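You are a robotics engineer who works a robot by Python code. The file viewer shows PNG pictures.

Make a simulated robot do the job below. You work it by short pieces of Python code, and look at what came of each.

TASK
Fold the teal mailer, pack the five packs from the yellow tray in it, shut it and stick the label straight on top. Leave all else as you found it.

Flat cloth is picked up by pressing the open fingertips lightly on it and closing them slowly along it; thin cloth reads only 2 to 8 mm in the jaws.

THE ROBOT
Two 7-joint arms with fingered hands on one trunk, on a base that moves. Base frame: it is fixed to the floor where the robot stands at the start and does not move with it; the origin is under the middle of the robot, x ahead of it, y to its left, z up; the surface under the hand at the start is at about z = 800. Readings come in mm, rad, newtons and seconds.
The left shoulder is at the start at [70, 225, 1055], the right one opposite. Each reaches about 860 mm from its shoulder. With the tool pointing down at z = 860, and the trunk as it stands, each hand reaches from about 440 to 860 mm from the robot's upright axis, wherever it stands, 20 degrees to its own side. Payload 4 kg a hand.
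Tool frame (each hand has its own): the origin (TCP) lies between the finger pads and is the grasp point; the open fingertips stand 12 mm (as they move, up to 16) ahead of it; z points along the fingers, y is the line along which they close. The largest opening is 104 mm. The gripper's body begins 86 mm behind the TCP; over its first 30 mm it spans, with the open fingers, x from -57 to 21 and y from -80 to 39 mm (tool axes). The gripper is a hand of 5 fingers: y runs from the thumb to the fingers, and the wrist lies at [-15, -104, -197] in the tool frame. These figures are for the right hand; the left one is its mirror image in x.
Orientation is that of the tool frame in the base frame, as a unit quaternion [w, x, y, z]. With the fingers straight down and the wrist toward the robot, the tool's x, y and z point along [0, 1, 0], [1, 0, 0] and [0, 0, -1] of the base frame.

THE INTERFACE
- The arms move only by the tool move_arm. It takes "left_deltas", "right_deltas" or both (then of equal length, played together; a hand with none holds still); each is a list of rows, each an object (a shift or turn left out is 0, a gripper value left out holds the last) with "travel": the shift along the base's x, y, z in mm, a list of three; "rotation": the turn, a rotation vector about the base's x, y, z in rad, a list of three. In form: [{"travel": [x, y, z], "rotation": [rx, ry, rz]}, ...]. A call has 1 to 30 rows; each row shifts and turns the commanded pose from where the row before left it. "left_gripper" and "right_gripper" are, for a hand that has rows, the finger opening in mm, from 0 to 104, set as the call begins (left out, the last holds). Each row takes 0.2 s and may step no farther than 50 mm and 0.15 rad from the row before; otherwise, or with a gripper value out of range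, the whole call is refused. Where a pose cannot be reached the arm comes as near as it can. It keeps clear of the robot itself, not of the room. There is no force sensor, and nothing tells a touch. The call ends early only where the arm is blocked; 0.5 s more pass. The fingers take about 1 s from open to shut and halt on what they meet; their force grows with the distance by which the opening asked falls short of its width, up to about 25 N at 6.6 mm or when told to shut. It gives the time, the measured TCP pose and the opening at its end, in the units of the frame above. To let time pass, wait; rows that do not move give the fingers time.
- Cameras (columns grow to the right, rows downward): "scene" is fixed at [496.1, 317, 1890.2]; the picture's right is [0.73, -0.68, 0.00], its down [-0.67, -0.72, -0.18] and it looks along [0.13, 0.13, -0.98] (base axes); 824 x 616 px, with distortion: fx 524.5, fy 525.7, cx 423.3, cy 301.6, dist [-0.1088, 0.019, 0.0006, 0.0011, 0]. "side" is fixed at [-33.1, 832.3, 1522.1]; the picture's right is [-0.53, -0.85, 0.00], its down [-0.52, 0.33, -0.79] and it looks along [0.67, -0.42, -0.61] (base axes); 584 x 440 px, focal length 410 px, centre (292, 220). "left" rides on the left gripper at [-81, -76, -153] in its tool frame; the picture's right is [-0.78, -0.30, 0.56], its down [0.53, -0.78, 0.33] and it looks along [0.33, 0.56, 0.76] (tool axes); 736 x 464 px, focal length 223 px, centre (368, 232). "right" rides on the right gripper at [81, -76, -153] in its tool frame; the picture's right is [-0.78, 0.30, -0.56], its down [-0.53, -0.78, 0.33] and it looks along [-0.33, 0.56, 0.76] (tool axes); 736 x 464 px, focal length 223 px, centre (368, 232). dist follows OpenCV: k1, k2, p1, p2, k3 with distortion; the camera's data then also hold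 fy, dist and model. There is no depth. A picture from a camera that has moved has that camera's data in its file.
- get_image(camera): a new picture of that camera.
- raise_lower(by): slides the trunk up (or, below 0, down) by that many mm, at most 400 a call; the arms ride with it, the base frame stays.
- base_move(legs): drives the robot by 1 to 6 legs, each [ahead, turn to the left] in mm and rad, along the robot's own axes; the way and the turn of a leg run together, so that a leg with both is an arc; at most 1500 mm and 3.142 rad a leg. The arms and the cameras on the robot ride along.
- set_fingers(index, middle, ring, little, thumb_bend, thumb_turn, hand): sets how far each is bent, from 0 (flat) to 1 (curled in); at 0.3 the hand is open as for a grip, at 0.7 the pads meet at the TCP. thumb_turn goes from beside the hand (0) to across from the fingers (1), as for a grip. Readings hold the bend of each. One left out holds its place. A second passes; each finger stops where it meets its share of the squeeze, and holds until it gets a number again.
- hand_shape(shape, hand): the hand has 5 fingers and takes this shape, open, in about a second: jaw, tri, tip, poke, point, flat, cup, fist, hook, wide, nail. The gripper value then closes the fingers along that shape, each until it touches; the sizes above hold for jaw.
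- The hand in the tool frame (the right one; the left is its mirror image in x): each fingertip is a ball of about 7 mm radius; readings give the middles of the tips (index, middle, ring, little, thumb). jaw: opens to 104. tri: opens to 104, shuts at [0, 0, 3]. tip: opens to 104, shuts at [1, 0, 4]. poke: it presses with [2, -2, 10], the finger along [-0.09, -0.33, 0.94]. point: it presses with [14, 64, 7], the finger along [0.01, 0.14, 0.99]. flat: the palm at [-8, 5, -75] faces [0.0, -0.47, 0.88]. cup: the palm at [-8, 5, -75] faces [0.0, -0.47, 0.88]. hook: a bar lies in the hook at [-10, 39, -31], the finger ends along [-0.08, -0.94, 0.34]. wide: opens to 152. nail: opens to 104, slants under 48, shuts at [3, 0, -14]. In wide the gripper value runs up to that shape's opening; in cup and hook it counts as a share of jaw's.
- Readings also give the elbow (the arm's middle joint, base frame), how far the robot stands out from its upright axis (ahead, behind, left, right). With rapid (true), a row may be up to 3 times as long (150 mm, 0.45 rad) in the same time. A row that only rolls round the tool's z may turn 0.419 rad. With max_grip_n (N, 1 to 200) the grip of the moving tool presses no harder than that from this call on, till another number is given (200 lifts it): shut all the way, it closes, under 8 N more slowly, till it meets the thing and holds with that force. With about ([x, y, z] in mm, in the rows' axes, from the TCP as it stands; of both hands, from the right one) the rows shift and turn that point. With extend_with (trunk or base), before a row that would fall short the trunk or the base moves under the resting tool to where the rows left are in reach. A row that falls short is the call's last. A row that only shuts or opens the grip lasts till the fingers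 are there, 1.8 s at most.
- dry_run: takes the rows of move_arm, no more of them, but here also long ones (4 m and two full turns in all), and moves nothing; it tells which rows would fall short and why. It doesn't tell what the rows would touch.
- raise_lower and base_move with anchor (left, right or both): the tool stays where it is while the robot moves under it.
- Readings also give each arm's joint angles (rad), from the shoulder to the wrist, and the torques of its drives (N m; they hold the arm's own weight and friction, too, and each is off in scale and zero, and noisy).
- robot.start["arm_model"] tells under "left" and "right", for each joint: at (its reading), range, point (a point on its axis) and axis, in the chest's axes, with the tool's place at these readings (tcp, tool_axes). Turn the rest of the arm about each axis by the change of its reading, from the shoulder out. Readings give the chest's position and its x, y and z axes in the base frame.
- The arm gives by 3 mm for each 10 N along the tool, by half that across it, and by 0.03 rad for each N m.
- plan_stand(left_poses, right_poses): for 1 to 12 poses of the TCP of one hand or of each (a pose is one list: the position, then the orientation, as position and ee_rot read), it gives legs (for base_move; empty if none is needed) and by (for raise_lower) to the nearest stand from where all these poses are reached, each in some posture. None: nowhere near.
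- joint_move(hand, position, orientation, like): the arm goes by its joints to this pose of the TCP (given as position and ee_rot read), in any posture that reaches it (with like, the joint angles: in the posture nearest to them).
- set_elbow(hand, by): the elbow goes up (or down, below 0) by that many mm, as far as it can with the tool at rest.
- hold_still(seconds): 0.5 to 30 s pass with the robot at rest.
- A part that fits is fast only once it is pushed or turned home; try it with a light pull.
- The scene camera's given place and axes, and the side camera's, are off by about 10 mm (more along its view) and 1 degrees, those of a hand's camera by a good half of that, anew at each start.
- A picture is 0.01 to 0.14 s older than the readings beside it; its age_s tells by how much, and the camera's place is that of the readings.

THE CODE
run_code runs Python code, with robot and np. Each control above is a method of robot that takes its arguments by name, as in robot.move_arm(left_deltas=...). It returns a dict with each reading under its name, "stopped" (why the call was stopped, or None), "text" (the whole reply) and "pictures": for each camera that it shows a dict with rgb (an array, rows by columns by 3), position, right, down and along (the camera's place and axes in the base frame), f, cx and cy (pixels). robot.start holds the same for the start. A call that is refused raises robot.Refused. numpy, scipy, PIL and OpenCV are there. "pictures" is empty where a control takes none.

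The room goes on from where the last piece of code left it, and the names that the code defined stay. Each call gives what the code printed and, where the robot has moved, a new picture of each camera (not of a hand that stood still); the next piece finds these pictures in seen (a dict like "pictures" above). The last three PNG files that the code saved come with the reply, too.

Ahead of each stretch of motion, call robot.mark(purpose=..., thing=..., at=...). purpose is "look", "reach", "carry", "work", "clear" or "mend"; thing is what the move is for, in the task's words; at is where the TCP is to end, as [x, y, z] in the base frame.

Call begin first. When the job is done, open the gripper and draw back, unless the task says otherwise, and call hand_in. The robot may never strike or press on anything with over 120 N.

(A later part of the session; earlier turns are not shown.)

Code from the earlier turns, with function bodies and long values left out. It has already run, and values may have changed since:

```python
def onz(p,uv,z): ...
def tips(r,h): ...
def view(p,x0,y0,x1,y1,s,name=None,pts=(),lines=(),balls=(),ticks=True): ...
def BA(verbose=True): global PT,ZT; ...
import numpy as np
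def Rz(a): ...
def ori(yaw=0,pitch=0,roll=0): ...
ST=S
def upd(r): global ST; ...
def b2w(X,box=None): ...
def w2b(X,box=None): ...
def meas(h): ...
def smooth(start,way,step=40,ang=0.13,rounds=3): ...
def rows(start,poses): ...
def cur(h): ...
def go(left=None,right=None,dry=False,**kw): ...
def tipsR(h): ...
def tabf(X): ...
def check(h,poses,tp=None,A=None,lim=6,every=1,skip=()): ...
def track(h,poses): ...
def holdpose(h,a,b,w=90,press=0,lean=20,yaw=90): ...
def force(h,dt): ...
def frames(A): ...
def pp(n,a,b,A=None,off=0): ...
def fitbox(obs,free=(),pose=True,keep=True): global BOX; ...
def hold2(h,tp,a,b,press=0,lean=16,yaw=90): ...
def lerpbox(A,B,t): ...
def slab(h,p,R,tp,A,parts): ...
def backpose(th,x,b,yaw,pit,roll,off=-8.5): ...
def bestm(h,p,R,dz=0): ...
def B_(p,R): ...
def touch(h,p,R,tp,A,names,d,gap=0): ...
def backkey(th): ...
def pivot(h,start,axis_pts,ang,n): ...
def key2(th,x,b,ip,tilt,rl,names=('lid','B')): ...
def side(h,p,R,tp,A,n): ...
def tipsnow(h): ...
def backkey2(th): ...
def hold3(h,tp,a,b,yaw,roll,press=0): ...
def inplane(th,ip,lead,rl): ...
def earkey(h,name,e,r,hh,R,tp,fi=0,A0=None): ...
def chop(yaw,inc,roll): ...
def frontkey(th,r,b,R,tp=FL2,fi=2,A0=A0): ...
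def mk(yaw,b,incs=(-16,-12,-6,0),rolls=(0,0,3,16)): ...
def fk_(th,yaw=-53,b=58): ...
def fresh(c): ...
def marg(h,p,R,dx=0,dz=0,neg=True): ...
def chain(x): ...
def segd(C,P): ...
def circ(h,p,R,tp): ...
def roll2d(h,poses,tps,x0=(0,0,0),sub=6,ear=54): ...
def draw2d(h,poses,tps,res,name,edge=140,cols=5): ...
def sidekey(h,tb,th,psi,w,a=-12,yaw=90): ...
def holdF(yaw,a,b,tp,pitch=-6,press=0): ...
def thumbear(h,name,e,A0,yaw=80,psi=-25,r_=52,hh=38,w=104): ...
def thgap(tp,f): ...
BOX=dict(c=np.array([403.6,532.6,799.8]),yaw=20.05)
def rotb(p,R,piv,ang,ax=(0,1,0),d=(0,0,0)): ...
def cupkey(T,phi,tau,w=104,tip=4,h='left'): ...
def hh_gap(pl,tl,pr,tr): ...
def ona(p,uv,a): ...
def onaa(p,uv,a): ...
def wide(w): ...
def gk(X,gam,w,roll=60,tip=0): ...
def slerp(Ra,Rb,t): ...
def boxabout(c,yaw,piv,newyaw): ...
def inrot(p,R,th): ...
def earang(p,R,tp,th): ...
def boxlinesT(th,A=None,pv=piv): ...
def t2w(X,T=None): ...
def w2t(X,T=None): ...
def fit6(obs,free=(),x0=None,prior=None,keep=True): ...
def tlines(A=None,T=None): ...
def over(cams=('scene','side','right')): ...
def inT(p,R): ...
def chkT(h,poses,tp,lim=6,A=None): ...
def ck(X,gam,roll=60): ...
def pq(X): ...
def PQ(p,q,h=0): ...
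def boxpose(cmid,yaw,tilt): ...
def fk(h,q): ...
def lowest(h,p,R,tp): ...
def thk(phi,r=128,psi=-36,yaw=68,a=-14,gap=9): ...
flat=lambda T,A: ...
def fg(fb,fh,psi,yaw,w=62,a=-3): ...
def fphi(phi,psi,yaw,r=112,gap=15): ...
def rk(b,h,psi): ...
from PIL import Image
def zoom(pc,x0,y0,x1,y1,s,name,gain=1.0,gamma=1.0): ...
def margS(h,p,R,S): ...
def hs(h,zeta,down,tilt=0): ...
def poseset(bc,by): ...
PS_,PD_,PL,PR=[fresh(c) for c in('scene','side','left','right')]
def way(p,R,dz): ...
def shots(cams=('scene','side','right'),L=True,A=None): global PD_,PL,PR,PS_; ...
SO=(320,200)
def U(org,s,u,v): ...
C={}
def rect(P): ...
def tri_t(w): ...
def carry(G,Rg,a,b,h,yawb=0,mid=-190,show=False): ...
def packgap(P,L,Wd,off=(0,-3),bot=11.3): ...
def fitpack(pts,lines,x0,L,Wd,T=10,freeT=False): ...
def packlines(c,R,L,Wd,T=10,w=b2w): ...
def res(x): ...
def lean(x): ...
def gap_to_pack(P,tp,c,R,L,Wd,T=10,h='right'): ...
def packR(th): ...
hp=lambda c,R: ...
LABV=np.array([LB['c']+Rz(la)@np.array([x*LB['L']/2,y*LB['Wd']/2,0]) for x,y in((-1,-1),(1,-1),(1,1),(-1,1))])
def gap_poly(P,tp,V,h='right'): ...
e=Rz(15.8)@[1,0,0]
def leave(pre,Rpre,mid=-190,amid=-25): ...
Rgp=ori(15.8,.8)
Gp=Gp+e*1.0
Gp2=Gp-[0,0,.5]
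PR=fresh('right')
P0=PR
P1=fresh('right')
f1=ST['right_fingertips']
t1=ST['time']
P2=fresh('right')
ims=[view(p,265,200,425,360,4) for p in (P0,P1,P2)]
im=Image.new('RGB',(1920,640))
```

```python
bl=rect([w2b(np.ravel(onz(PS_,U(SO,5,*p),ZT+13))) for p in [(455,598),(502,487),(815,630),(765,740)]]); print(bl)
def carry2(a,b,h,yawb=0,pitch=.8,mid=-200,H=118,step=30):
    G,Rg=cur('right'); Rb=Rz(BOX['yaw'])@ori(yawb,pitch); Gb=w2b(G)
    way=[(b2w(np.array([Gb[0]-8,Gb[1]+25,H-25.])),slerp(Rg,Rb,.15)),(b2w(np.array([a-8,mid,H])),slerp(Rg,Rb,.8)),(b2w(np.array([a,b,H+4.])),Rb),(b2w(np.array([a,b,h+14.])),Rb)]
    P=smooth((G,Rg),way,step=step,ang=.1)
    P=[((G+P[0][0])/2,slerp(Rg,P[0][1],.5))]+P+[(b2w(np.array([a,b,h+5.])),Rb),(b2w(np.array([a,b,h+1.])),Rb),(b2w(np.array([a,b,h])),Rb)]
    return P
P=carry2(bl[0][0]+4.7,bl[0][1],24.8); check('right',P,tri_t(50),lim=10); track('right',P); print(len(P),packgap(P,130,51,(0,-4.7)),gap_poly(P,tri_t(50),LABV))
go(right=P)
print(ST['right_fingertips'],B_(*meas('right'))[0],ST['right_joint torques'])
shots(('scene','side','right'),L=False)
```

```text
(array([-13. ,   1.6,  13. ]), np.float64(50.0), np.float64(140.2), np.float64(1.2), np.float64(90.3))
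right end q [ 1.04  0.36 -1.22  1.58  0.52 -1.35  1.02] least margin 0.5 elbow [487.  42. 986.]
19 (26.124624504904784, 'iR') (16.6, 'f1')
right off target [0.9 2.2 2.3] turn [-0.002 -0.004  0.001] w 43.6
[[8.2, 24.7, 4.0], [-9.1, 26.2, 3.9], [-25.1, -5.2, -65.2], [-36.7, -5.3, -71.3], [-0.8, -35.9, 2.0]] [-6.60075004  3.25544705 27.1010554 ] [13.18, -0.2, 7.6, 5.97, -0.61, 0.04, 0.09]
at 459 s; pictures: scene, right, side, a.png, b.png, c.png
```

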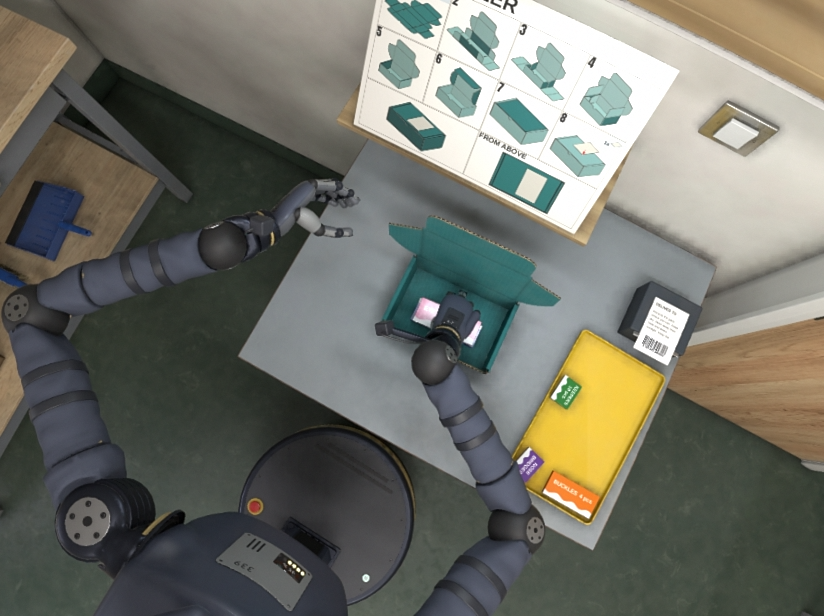

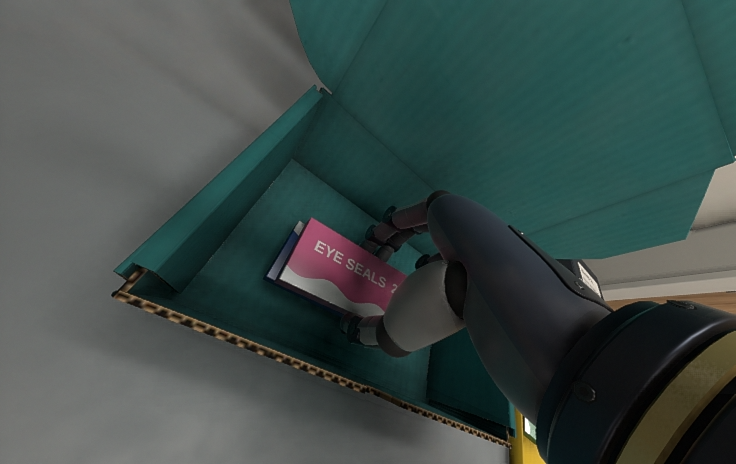

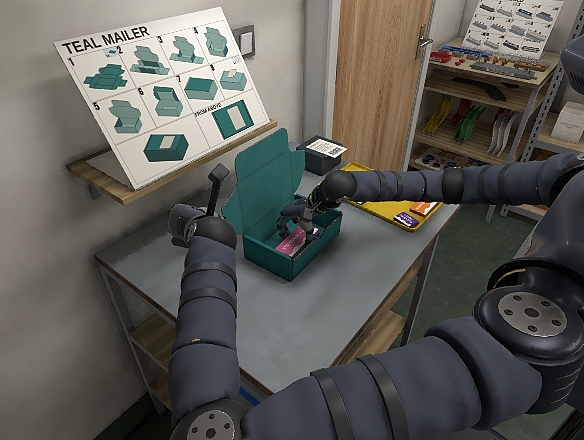

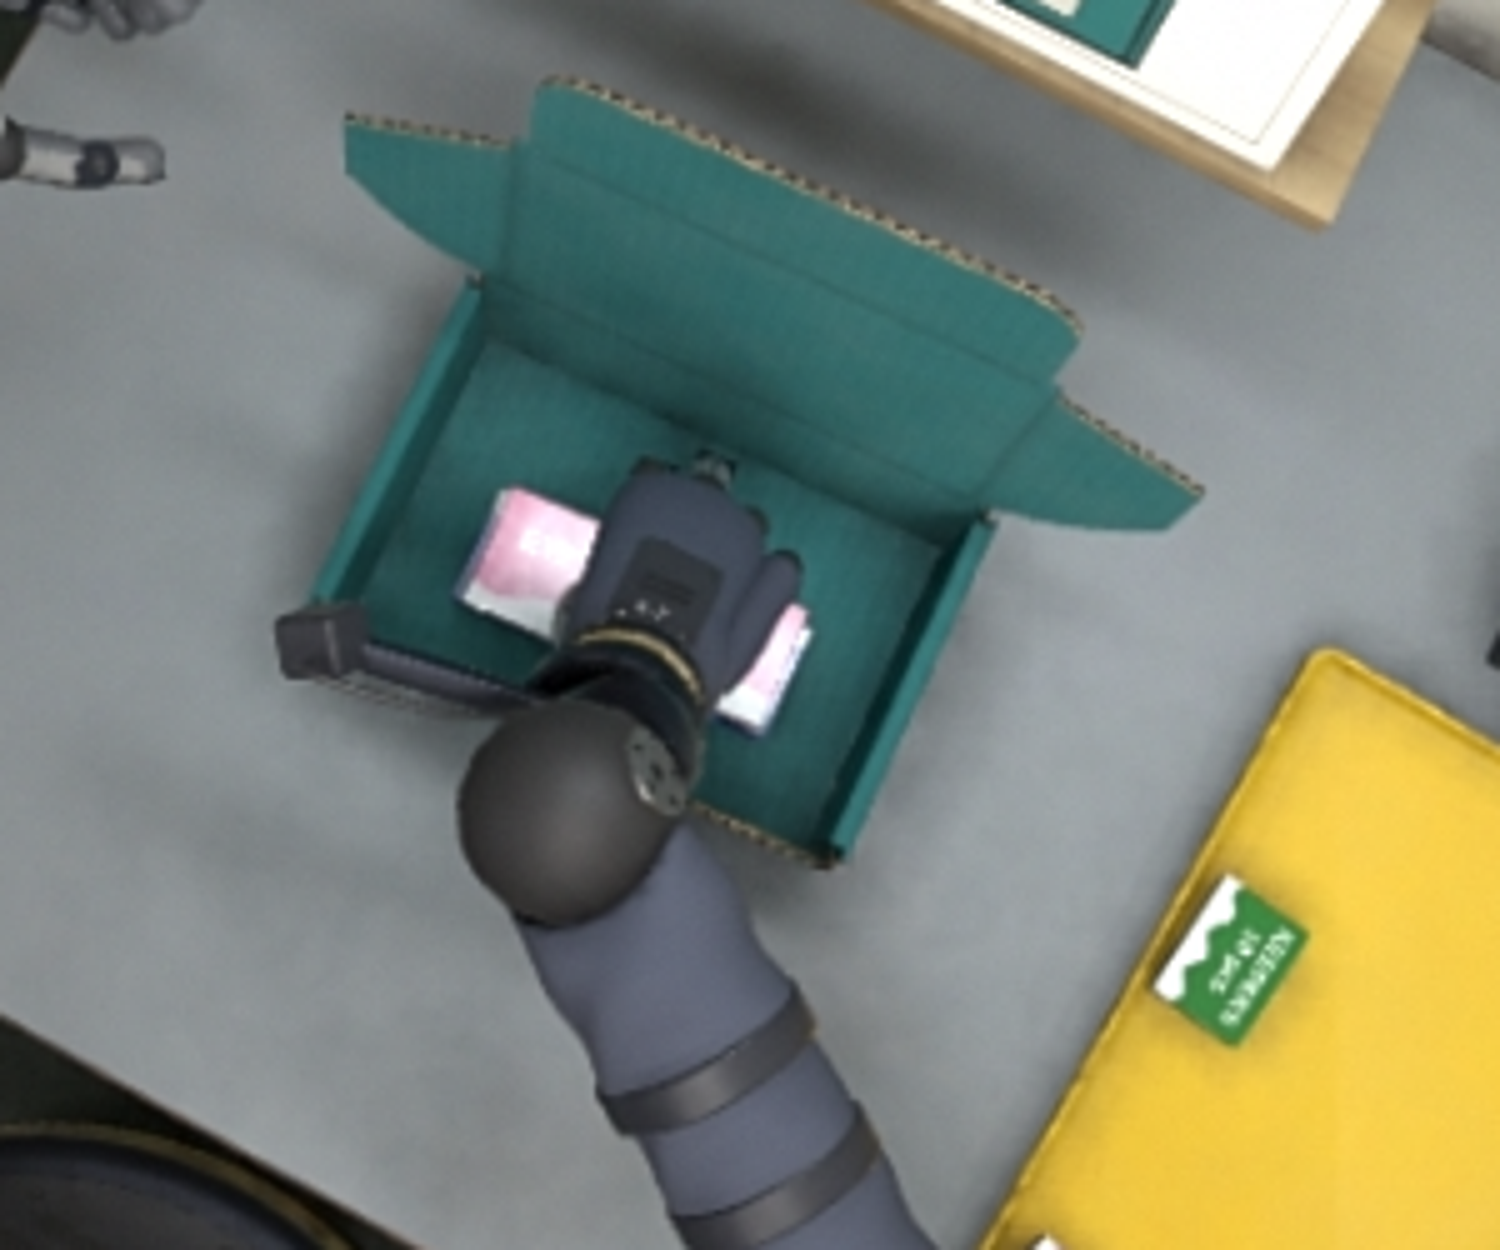

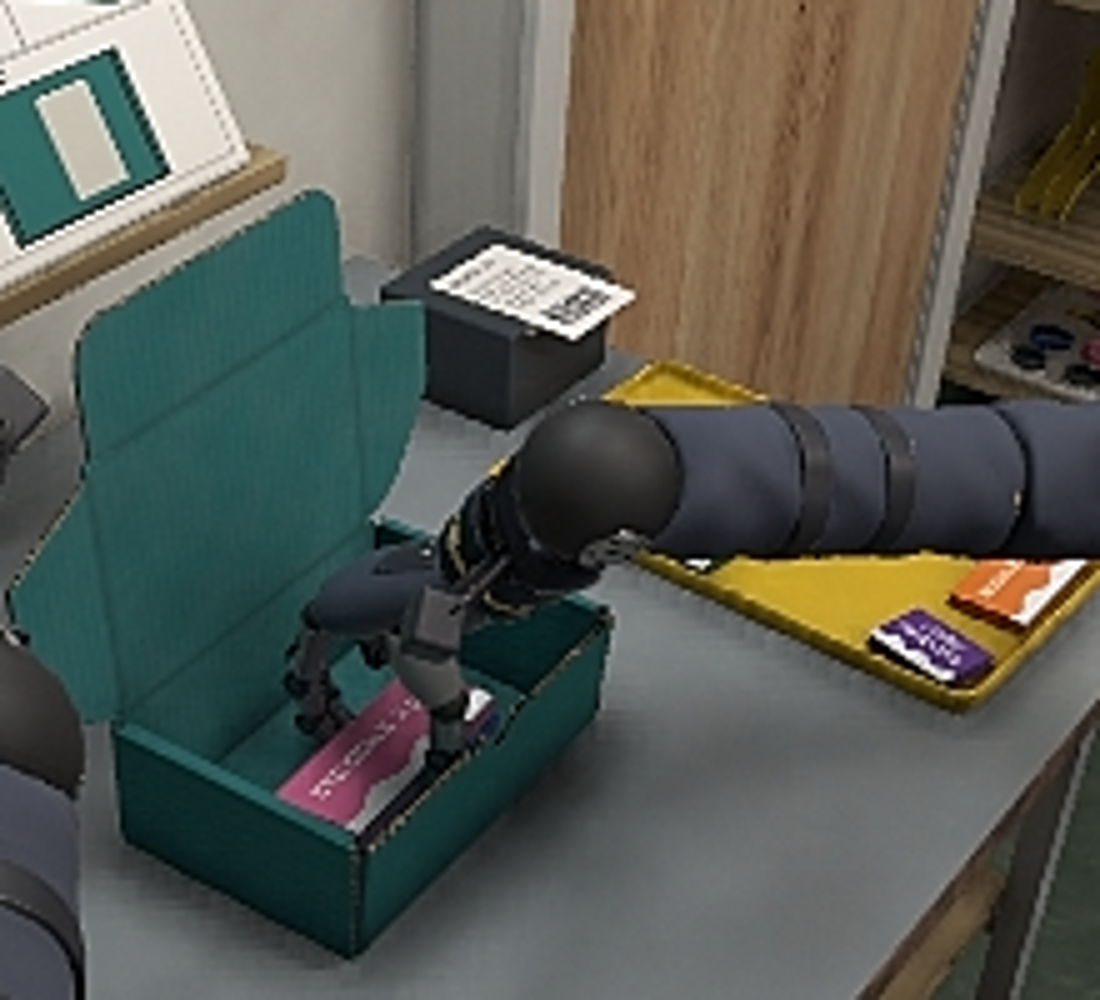

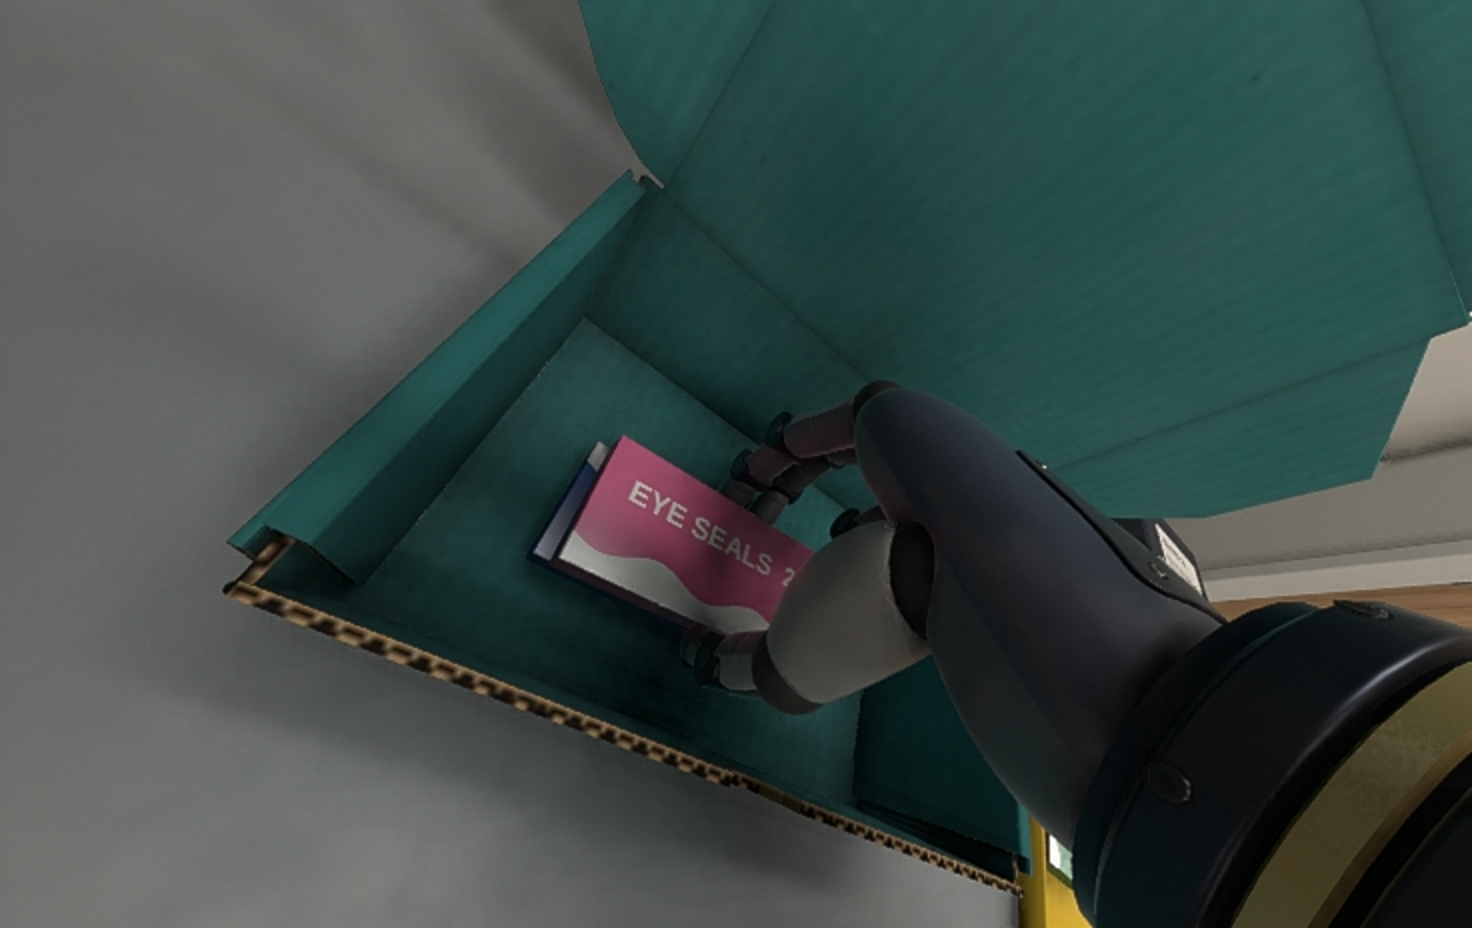

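```python
Rgo=ori(18.6,.8); TT=np.array([0,-40.,3.])
def thumbat(p,q,z,R): X=PQ(p,q,0); X[2]=z; return X-R@TT,R
pre=thumbat(49.3,724,836,Rgo)
P=leave(pre[0],Rgo,amid=-90); check('right',P[2:],tri_t(64),lim=9); track('right',P); print(len(P))
robot.mark(purpose='reach',thing='orange pack (buckles)',at=[float(v) for v in thumbat(57,724,811,Rgo)[0]])
go(right=P,right_gripper=64)
shots(('scene','side','right'),L=False)
OL=[np.array([C['or '+k][:2].tolist()+[814] for k in('NL','FL','FR','NR','NL')]),np.array([C['pu '+k][:2].tolist()+[814] for k in('NL','FL','FR','NR','NL')]),np.array([PQ(51,610,13),PQ(43.6,712,13),PQ(41.8,773,13)])]
view(PR,150,130,520,440,4,'c.png',lines=OL,balls=tips(ST,'right')); print(ST['right_fingertips'],pq(tips(ST,'right')).round(1))
```

```text
right end q [ 0.58  1.63 -0.97  2.09  0.94 -0.66  0.77] least margin 0.37 elbow [ 295. -259. 1148.]
14
right off target [-1.6 -2.9  0.5] turn [-0.    -0.005  0.006] w 64.4
[[7.9, 39.6, 4.0], [-9.1, 39.3, 4.0], [-24.6, -6.9, -55.9], [-35.7, -7.3, -62.0], [0.1, -40.1, 3.1]] [[126.5 719.5  37. ]
 [126.  736.5  37. ]
 [ 78.5 751.3  96.1]
 [ 77.9 762.4 102.2]
 [ 46.7 726.3  36.5]]
at 464 s; pictures: scene, right, side, a.png, b.png, c.png
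```

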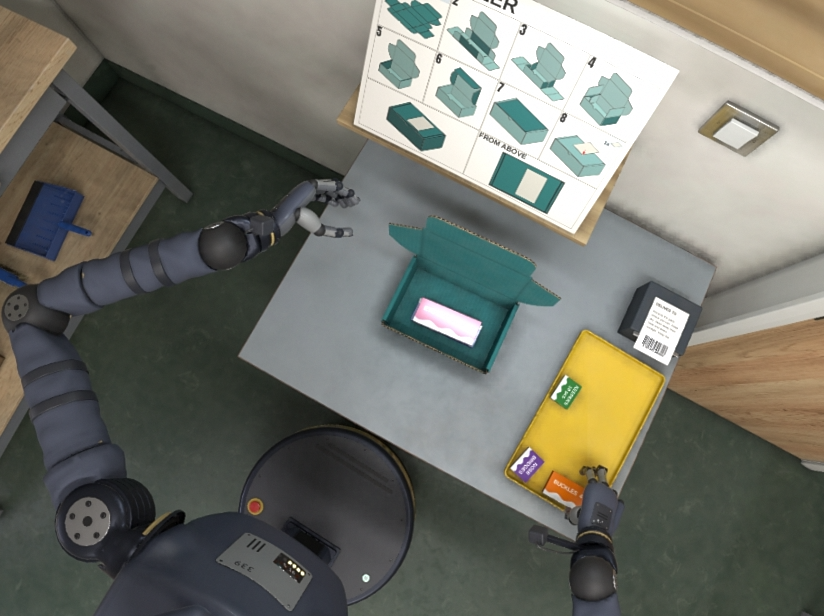

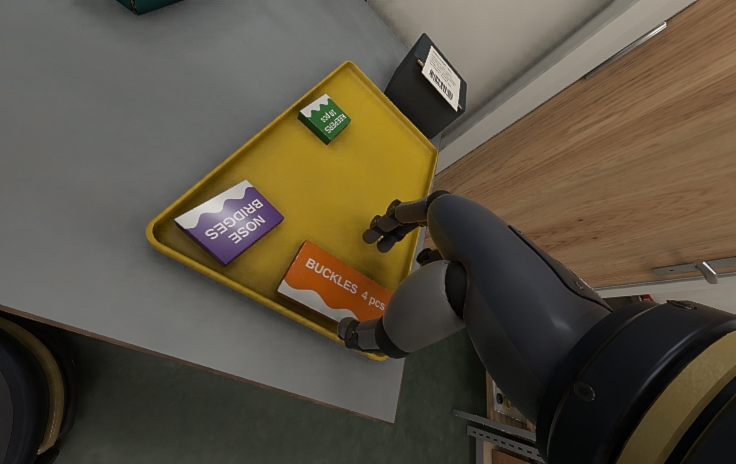

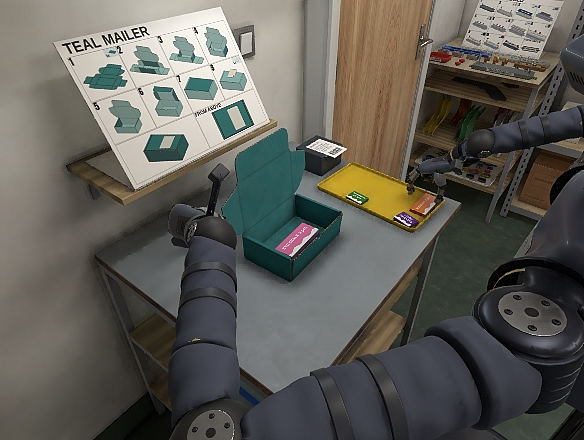

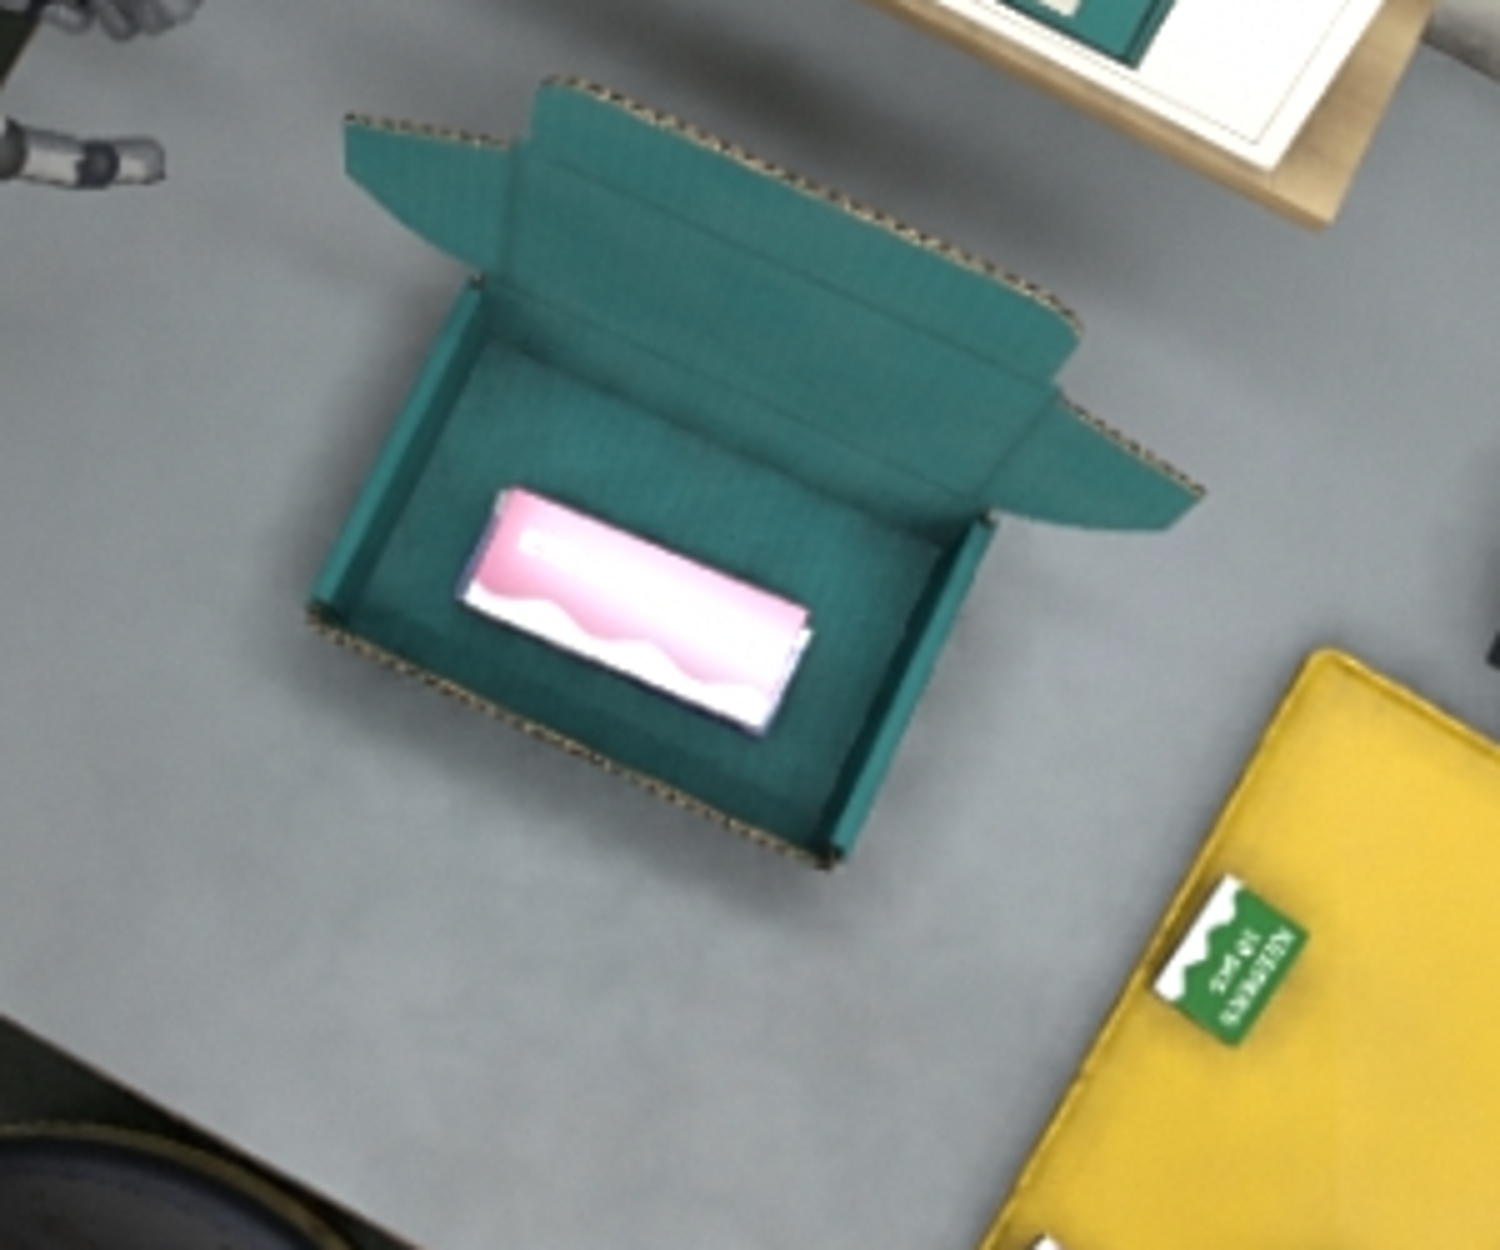

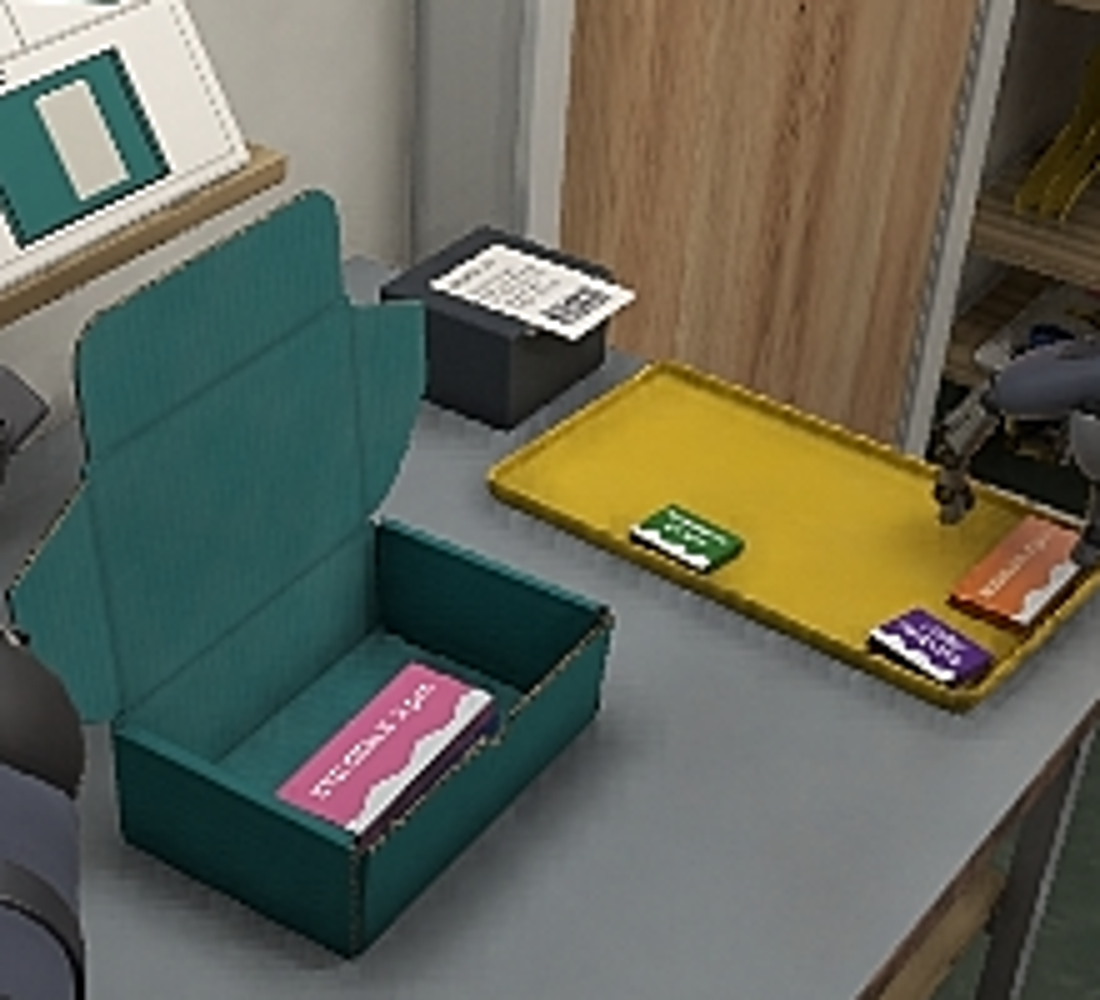

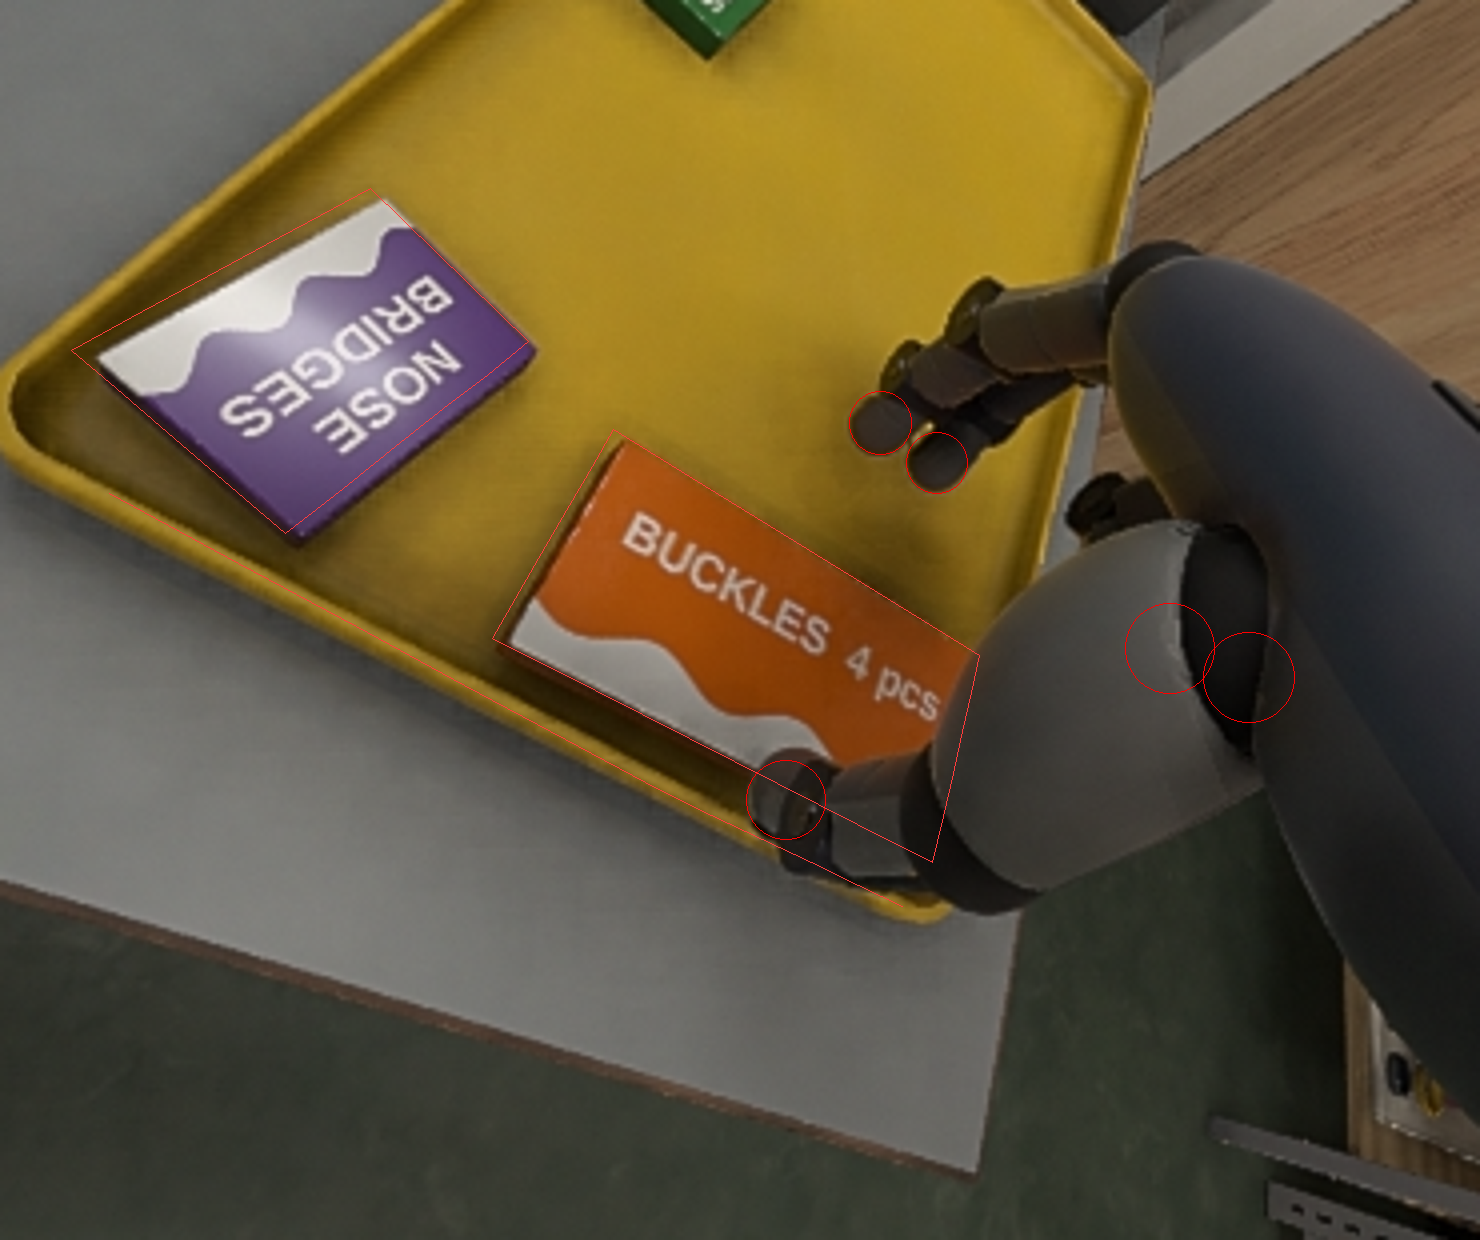

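```python
dp=2.6
P=[thumbat(p+dp,724,z,Rgo) for p,z in ((49.6,826),(49.6,820.5),(49.6,818.7),(55,818.7),(62,818.7),(62,818.7),(58.5,817),(57.5,813.5),(57.5,811))]
print(P[-1][0])
go(right=P)
print(pq(tips(ST,'right')).round(1)[[0,1,4]],ST['right_joint torques'])
PR=fresh('right'); view(PR,150,130,520,440,4,'c.png',lines=OL,balls=tips(ST,'right'))
```

```text
[618.39125452 -13.97394217 814.55819479]
right off target [0.6 1.9 8.9] turn [-0.008  0.006  0.001] w 62.7
[[141.  716.   19.9]
 [140.4 733.   20. ]
 [ 62.1 724.8  21.1]] [1.99, 8.92, 2.19, 2.55, -0.26, -0.24, 0.06]
at 466 s; pictures: scene, right, side, c.png
```

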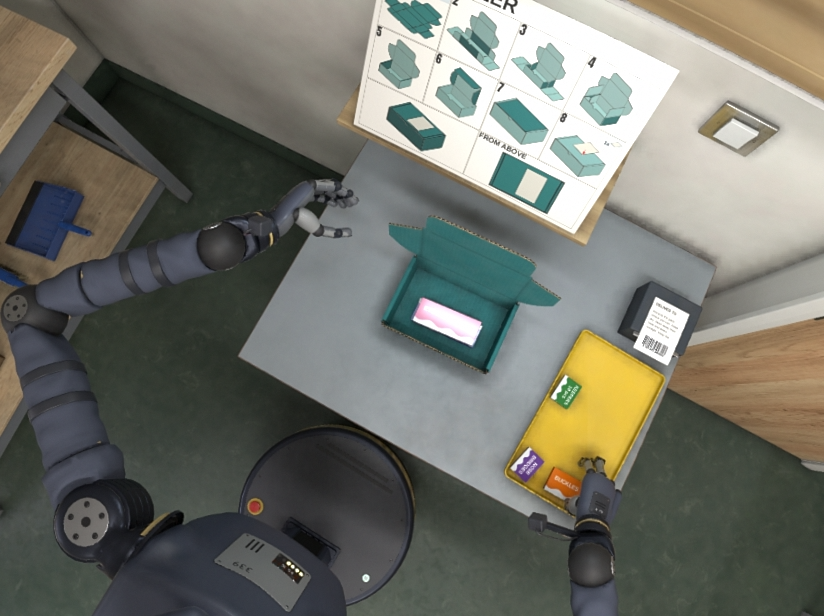

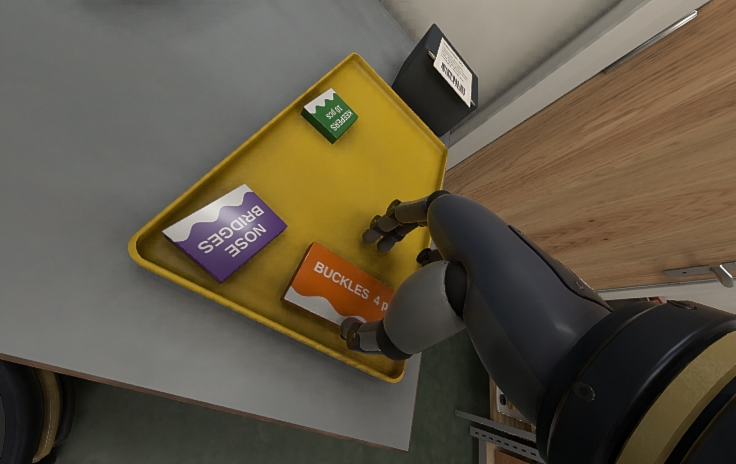

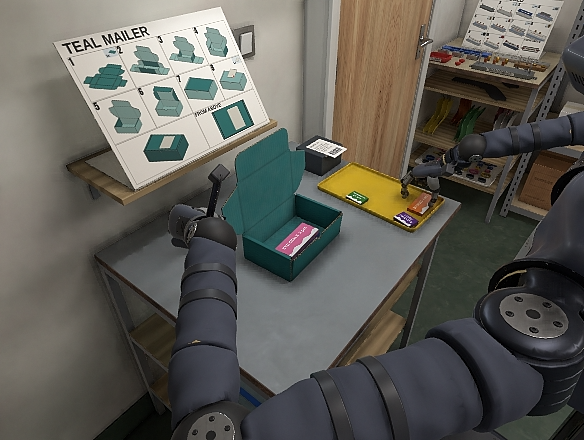

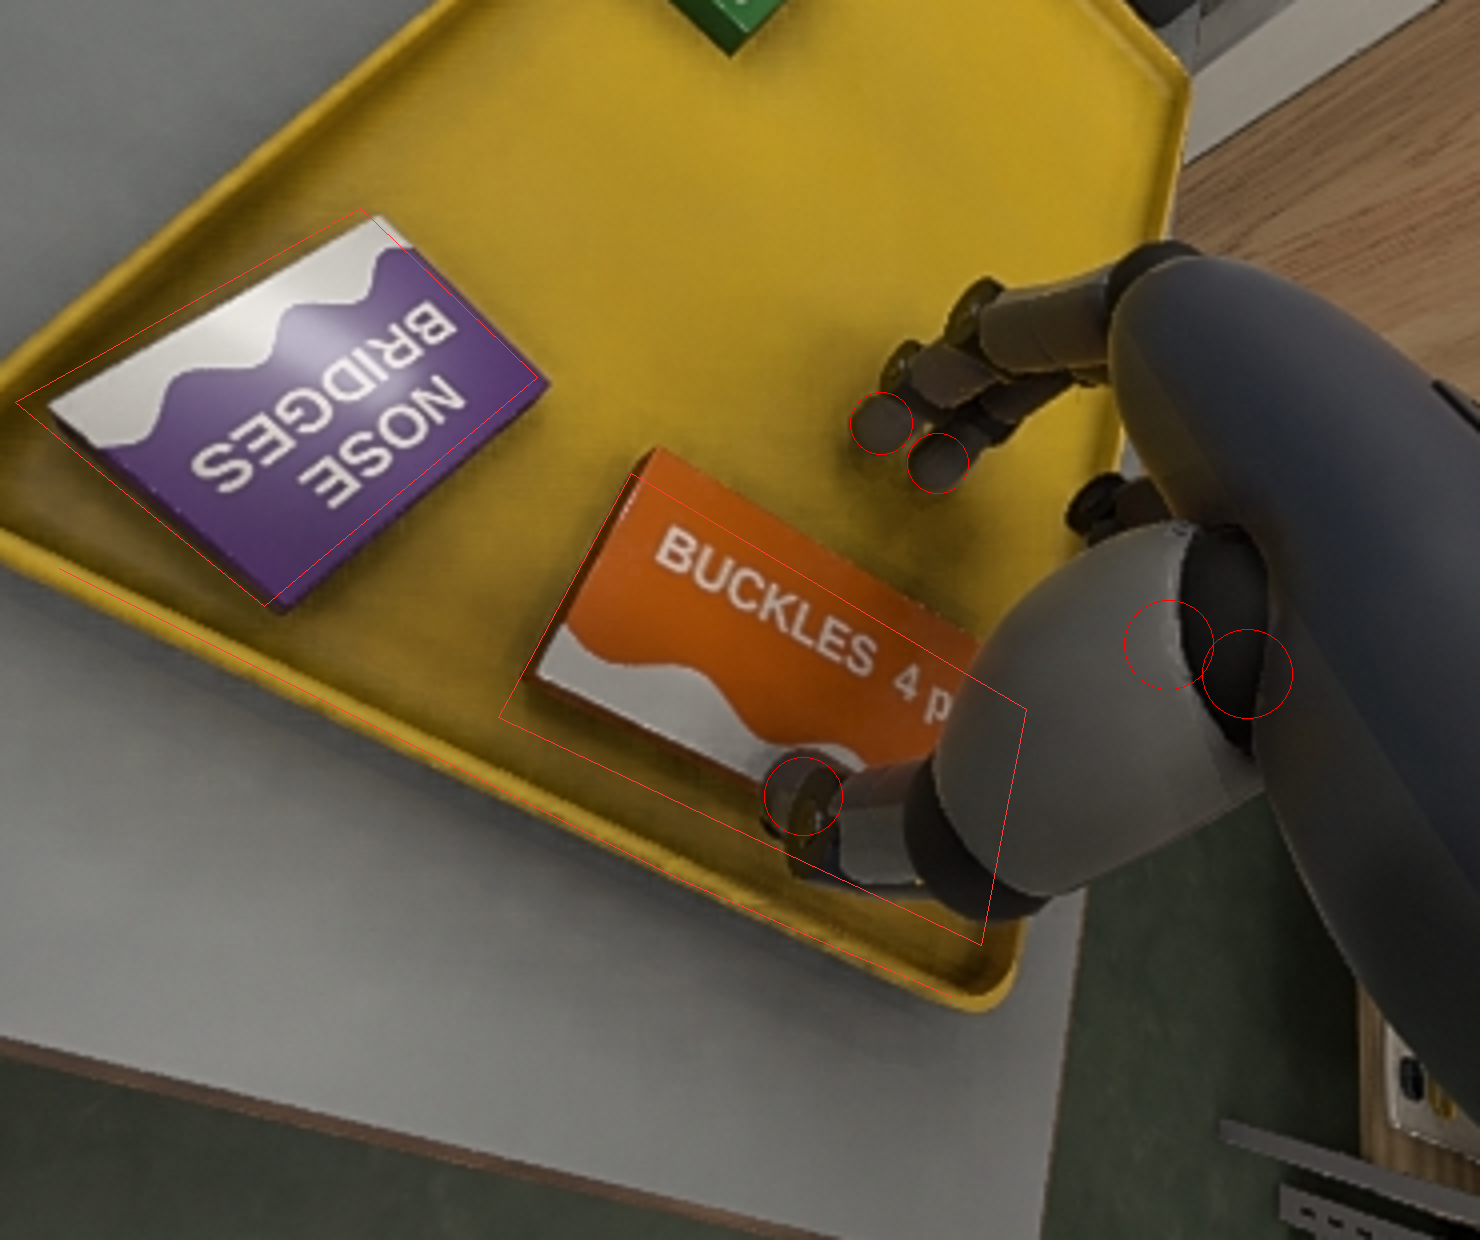

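```python
o_=(150,130)
for nm,pts,z in (('pack',[(535,672),(745,782),(657,445),(970,630)],814.3),('rim',[(400,716),(700,858),(940,982)],813)):
    print(nm,[pq(np.ravel(onz(PR,U(o_,4,*p),z)))[:2].round(1).tolist() for p in pts])
print(pq(tips(ST,'right'))[4], pq(cur('right')[0]+cur('right')[1]@TT))
```

```text
pack [[63.9, 672.6], [61.7, 715.5], [111.0, 673.6], [110.6, 756.2]]
rim [[50.4, 657.6], [47.8, 712.9], [43.6, 769.3]]
[ 62.1316668  724.80087679  21.06735993] [ 60.1       724.         11.2010554]
at 466 s; pictures: none, as the robot has not moved
```

```python
robot.mark(purpose='mend',thing='orange pack (buckles)',at=[float(v) for v in thumbat(57,724,811,Rgo)[0]])
P=[thumbat(p,724,z,Rgo) for p,z in ((60.1,819.3),(61,819.5),(66,819.5),(71,819.5),(71,823.5),(62,825),(57,822),(56.5,816))]
go(right=P)
print(pq(tips(ST,'right')).round(1)[[0,1,4]],ST['right_joint torques'])
PR=fresh('right'); view(PR,150,130,520,440,4,'c.png',lines=OL,balls=tips(ST,'right'))
```

```text
right off target [2.5 0.9 0.1] turn [ 0.001 -0.003 -0.001] w 65.5
[[138.9 717.7  16.6]
 [138.3 734.6  16.6]
 [ 60.8 723.9  16.4]] [5.96, 13.8, 9.55, 3.03, -0.55, 0.21, 0.1]
at 468 s; pictures: scene, right, side, c.png
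```

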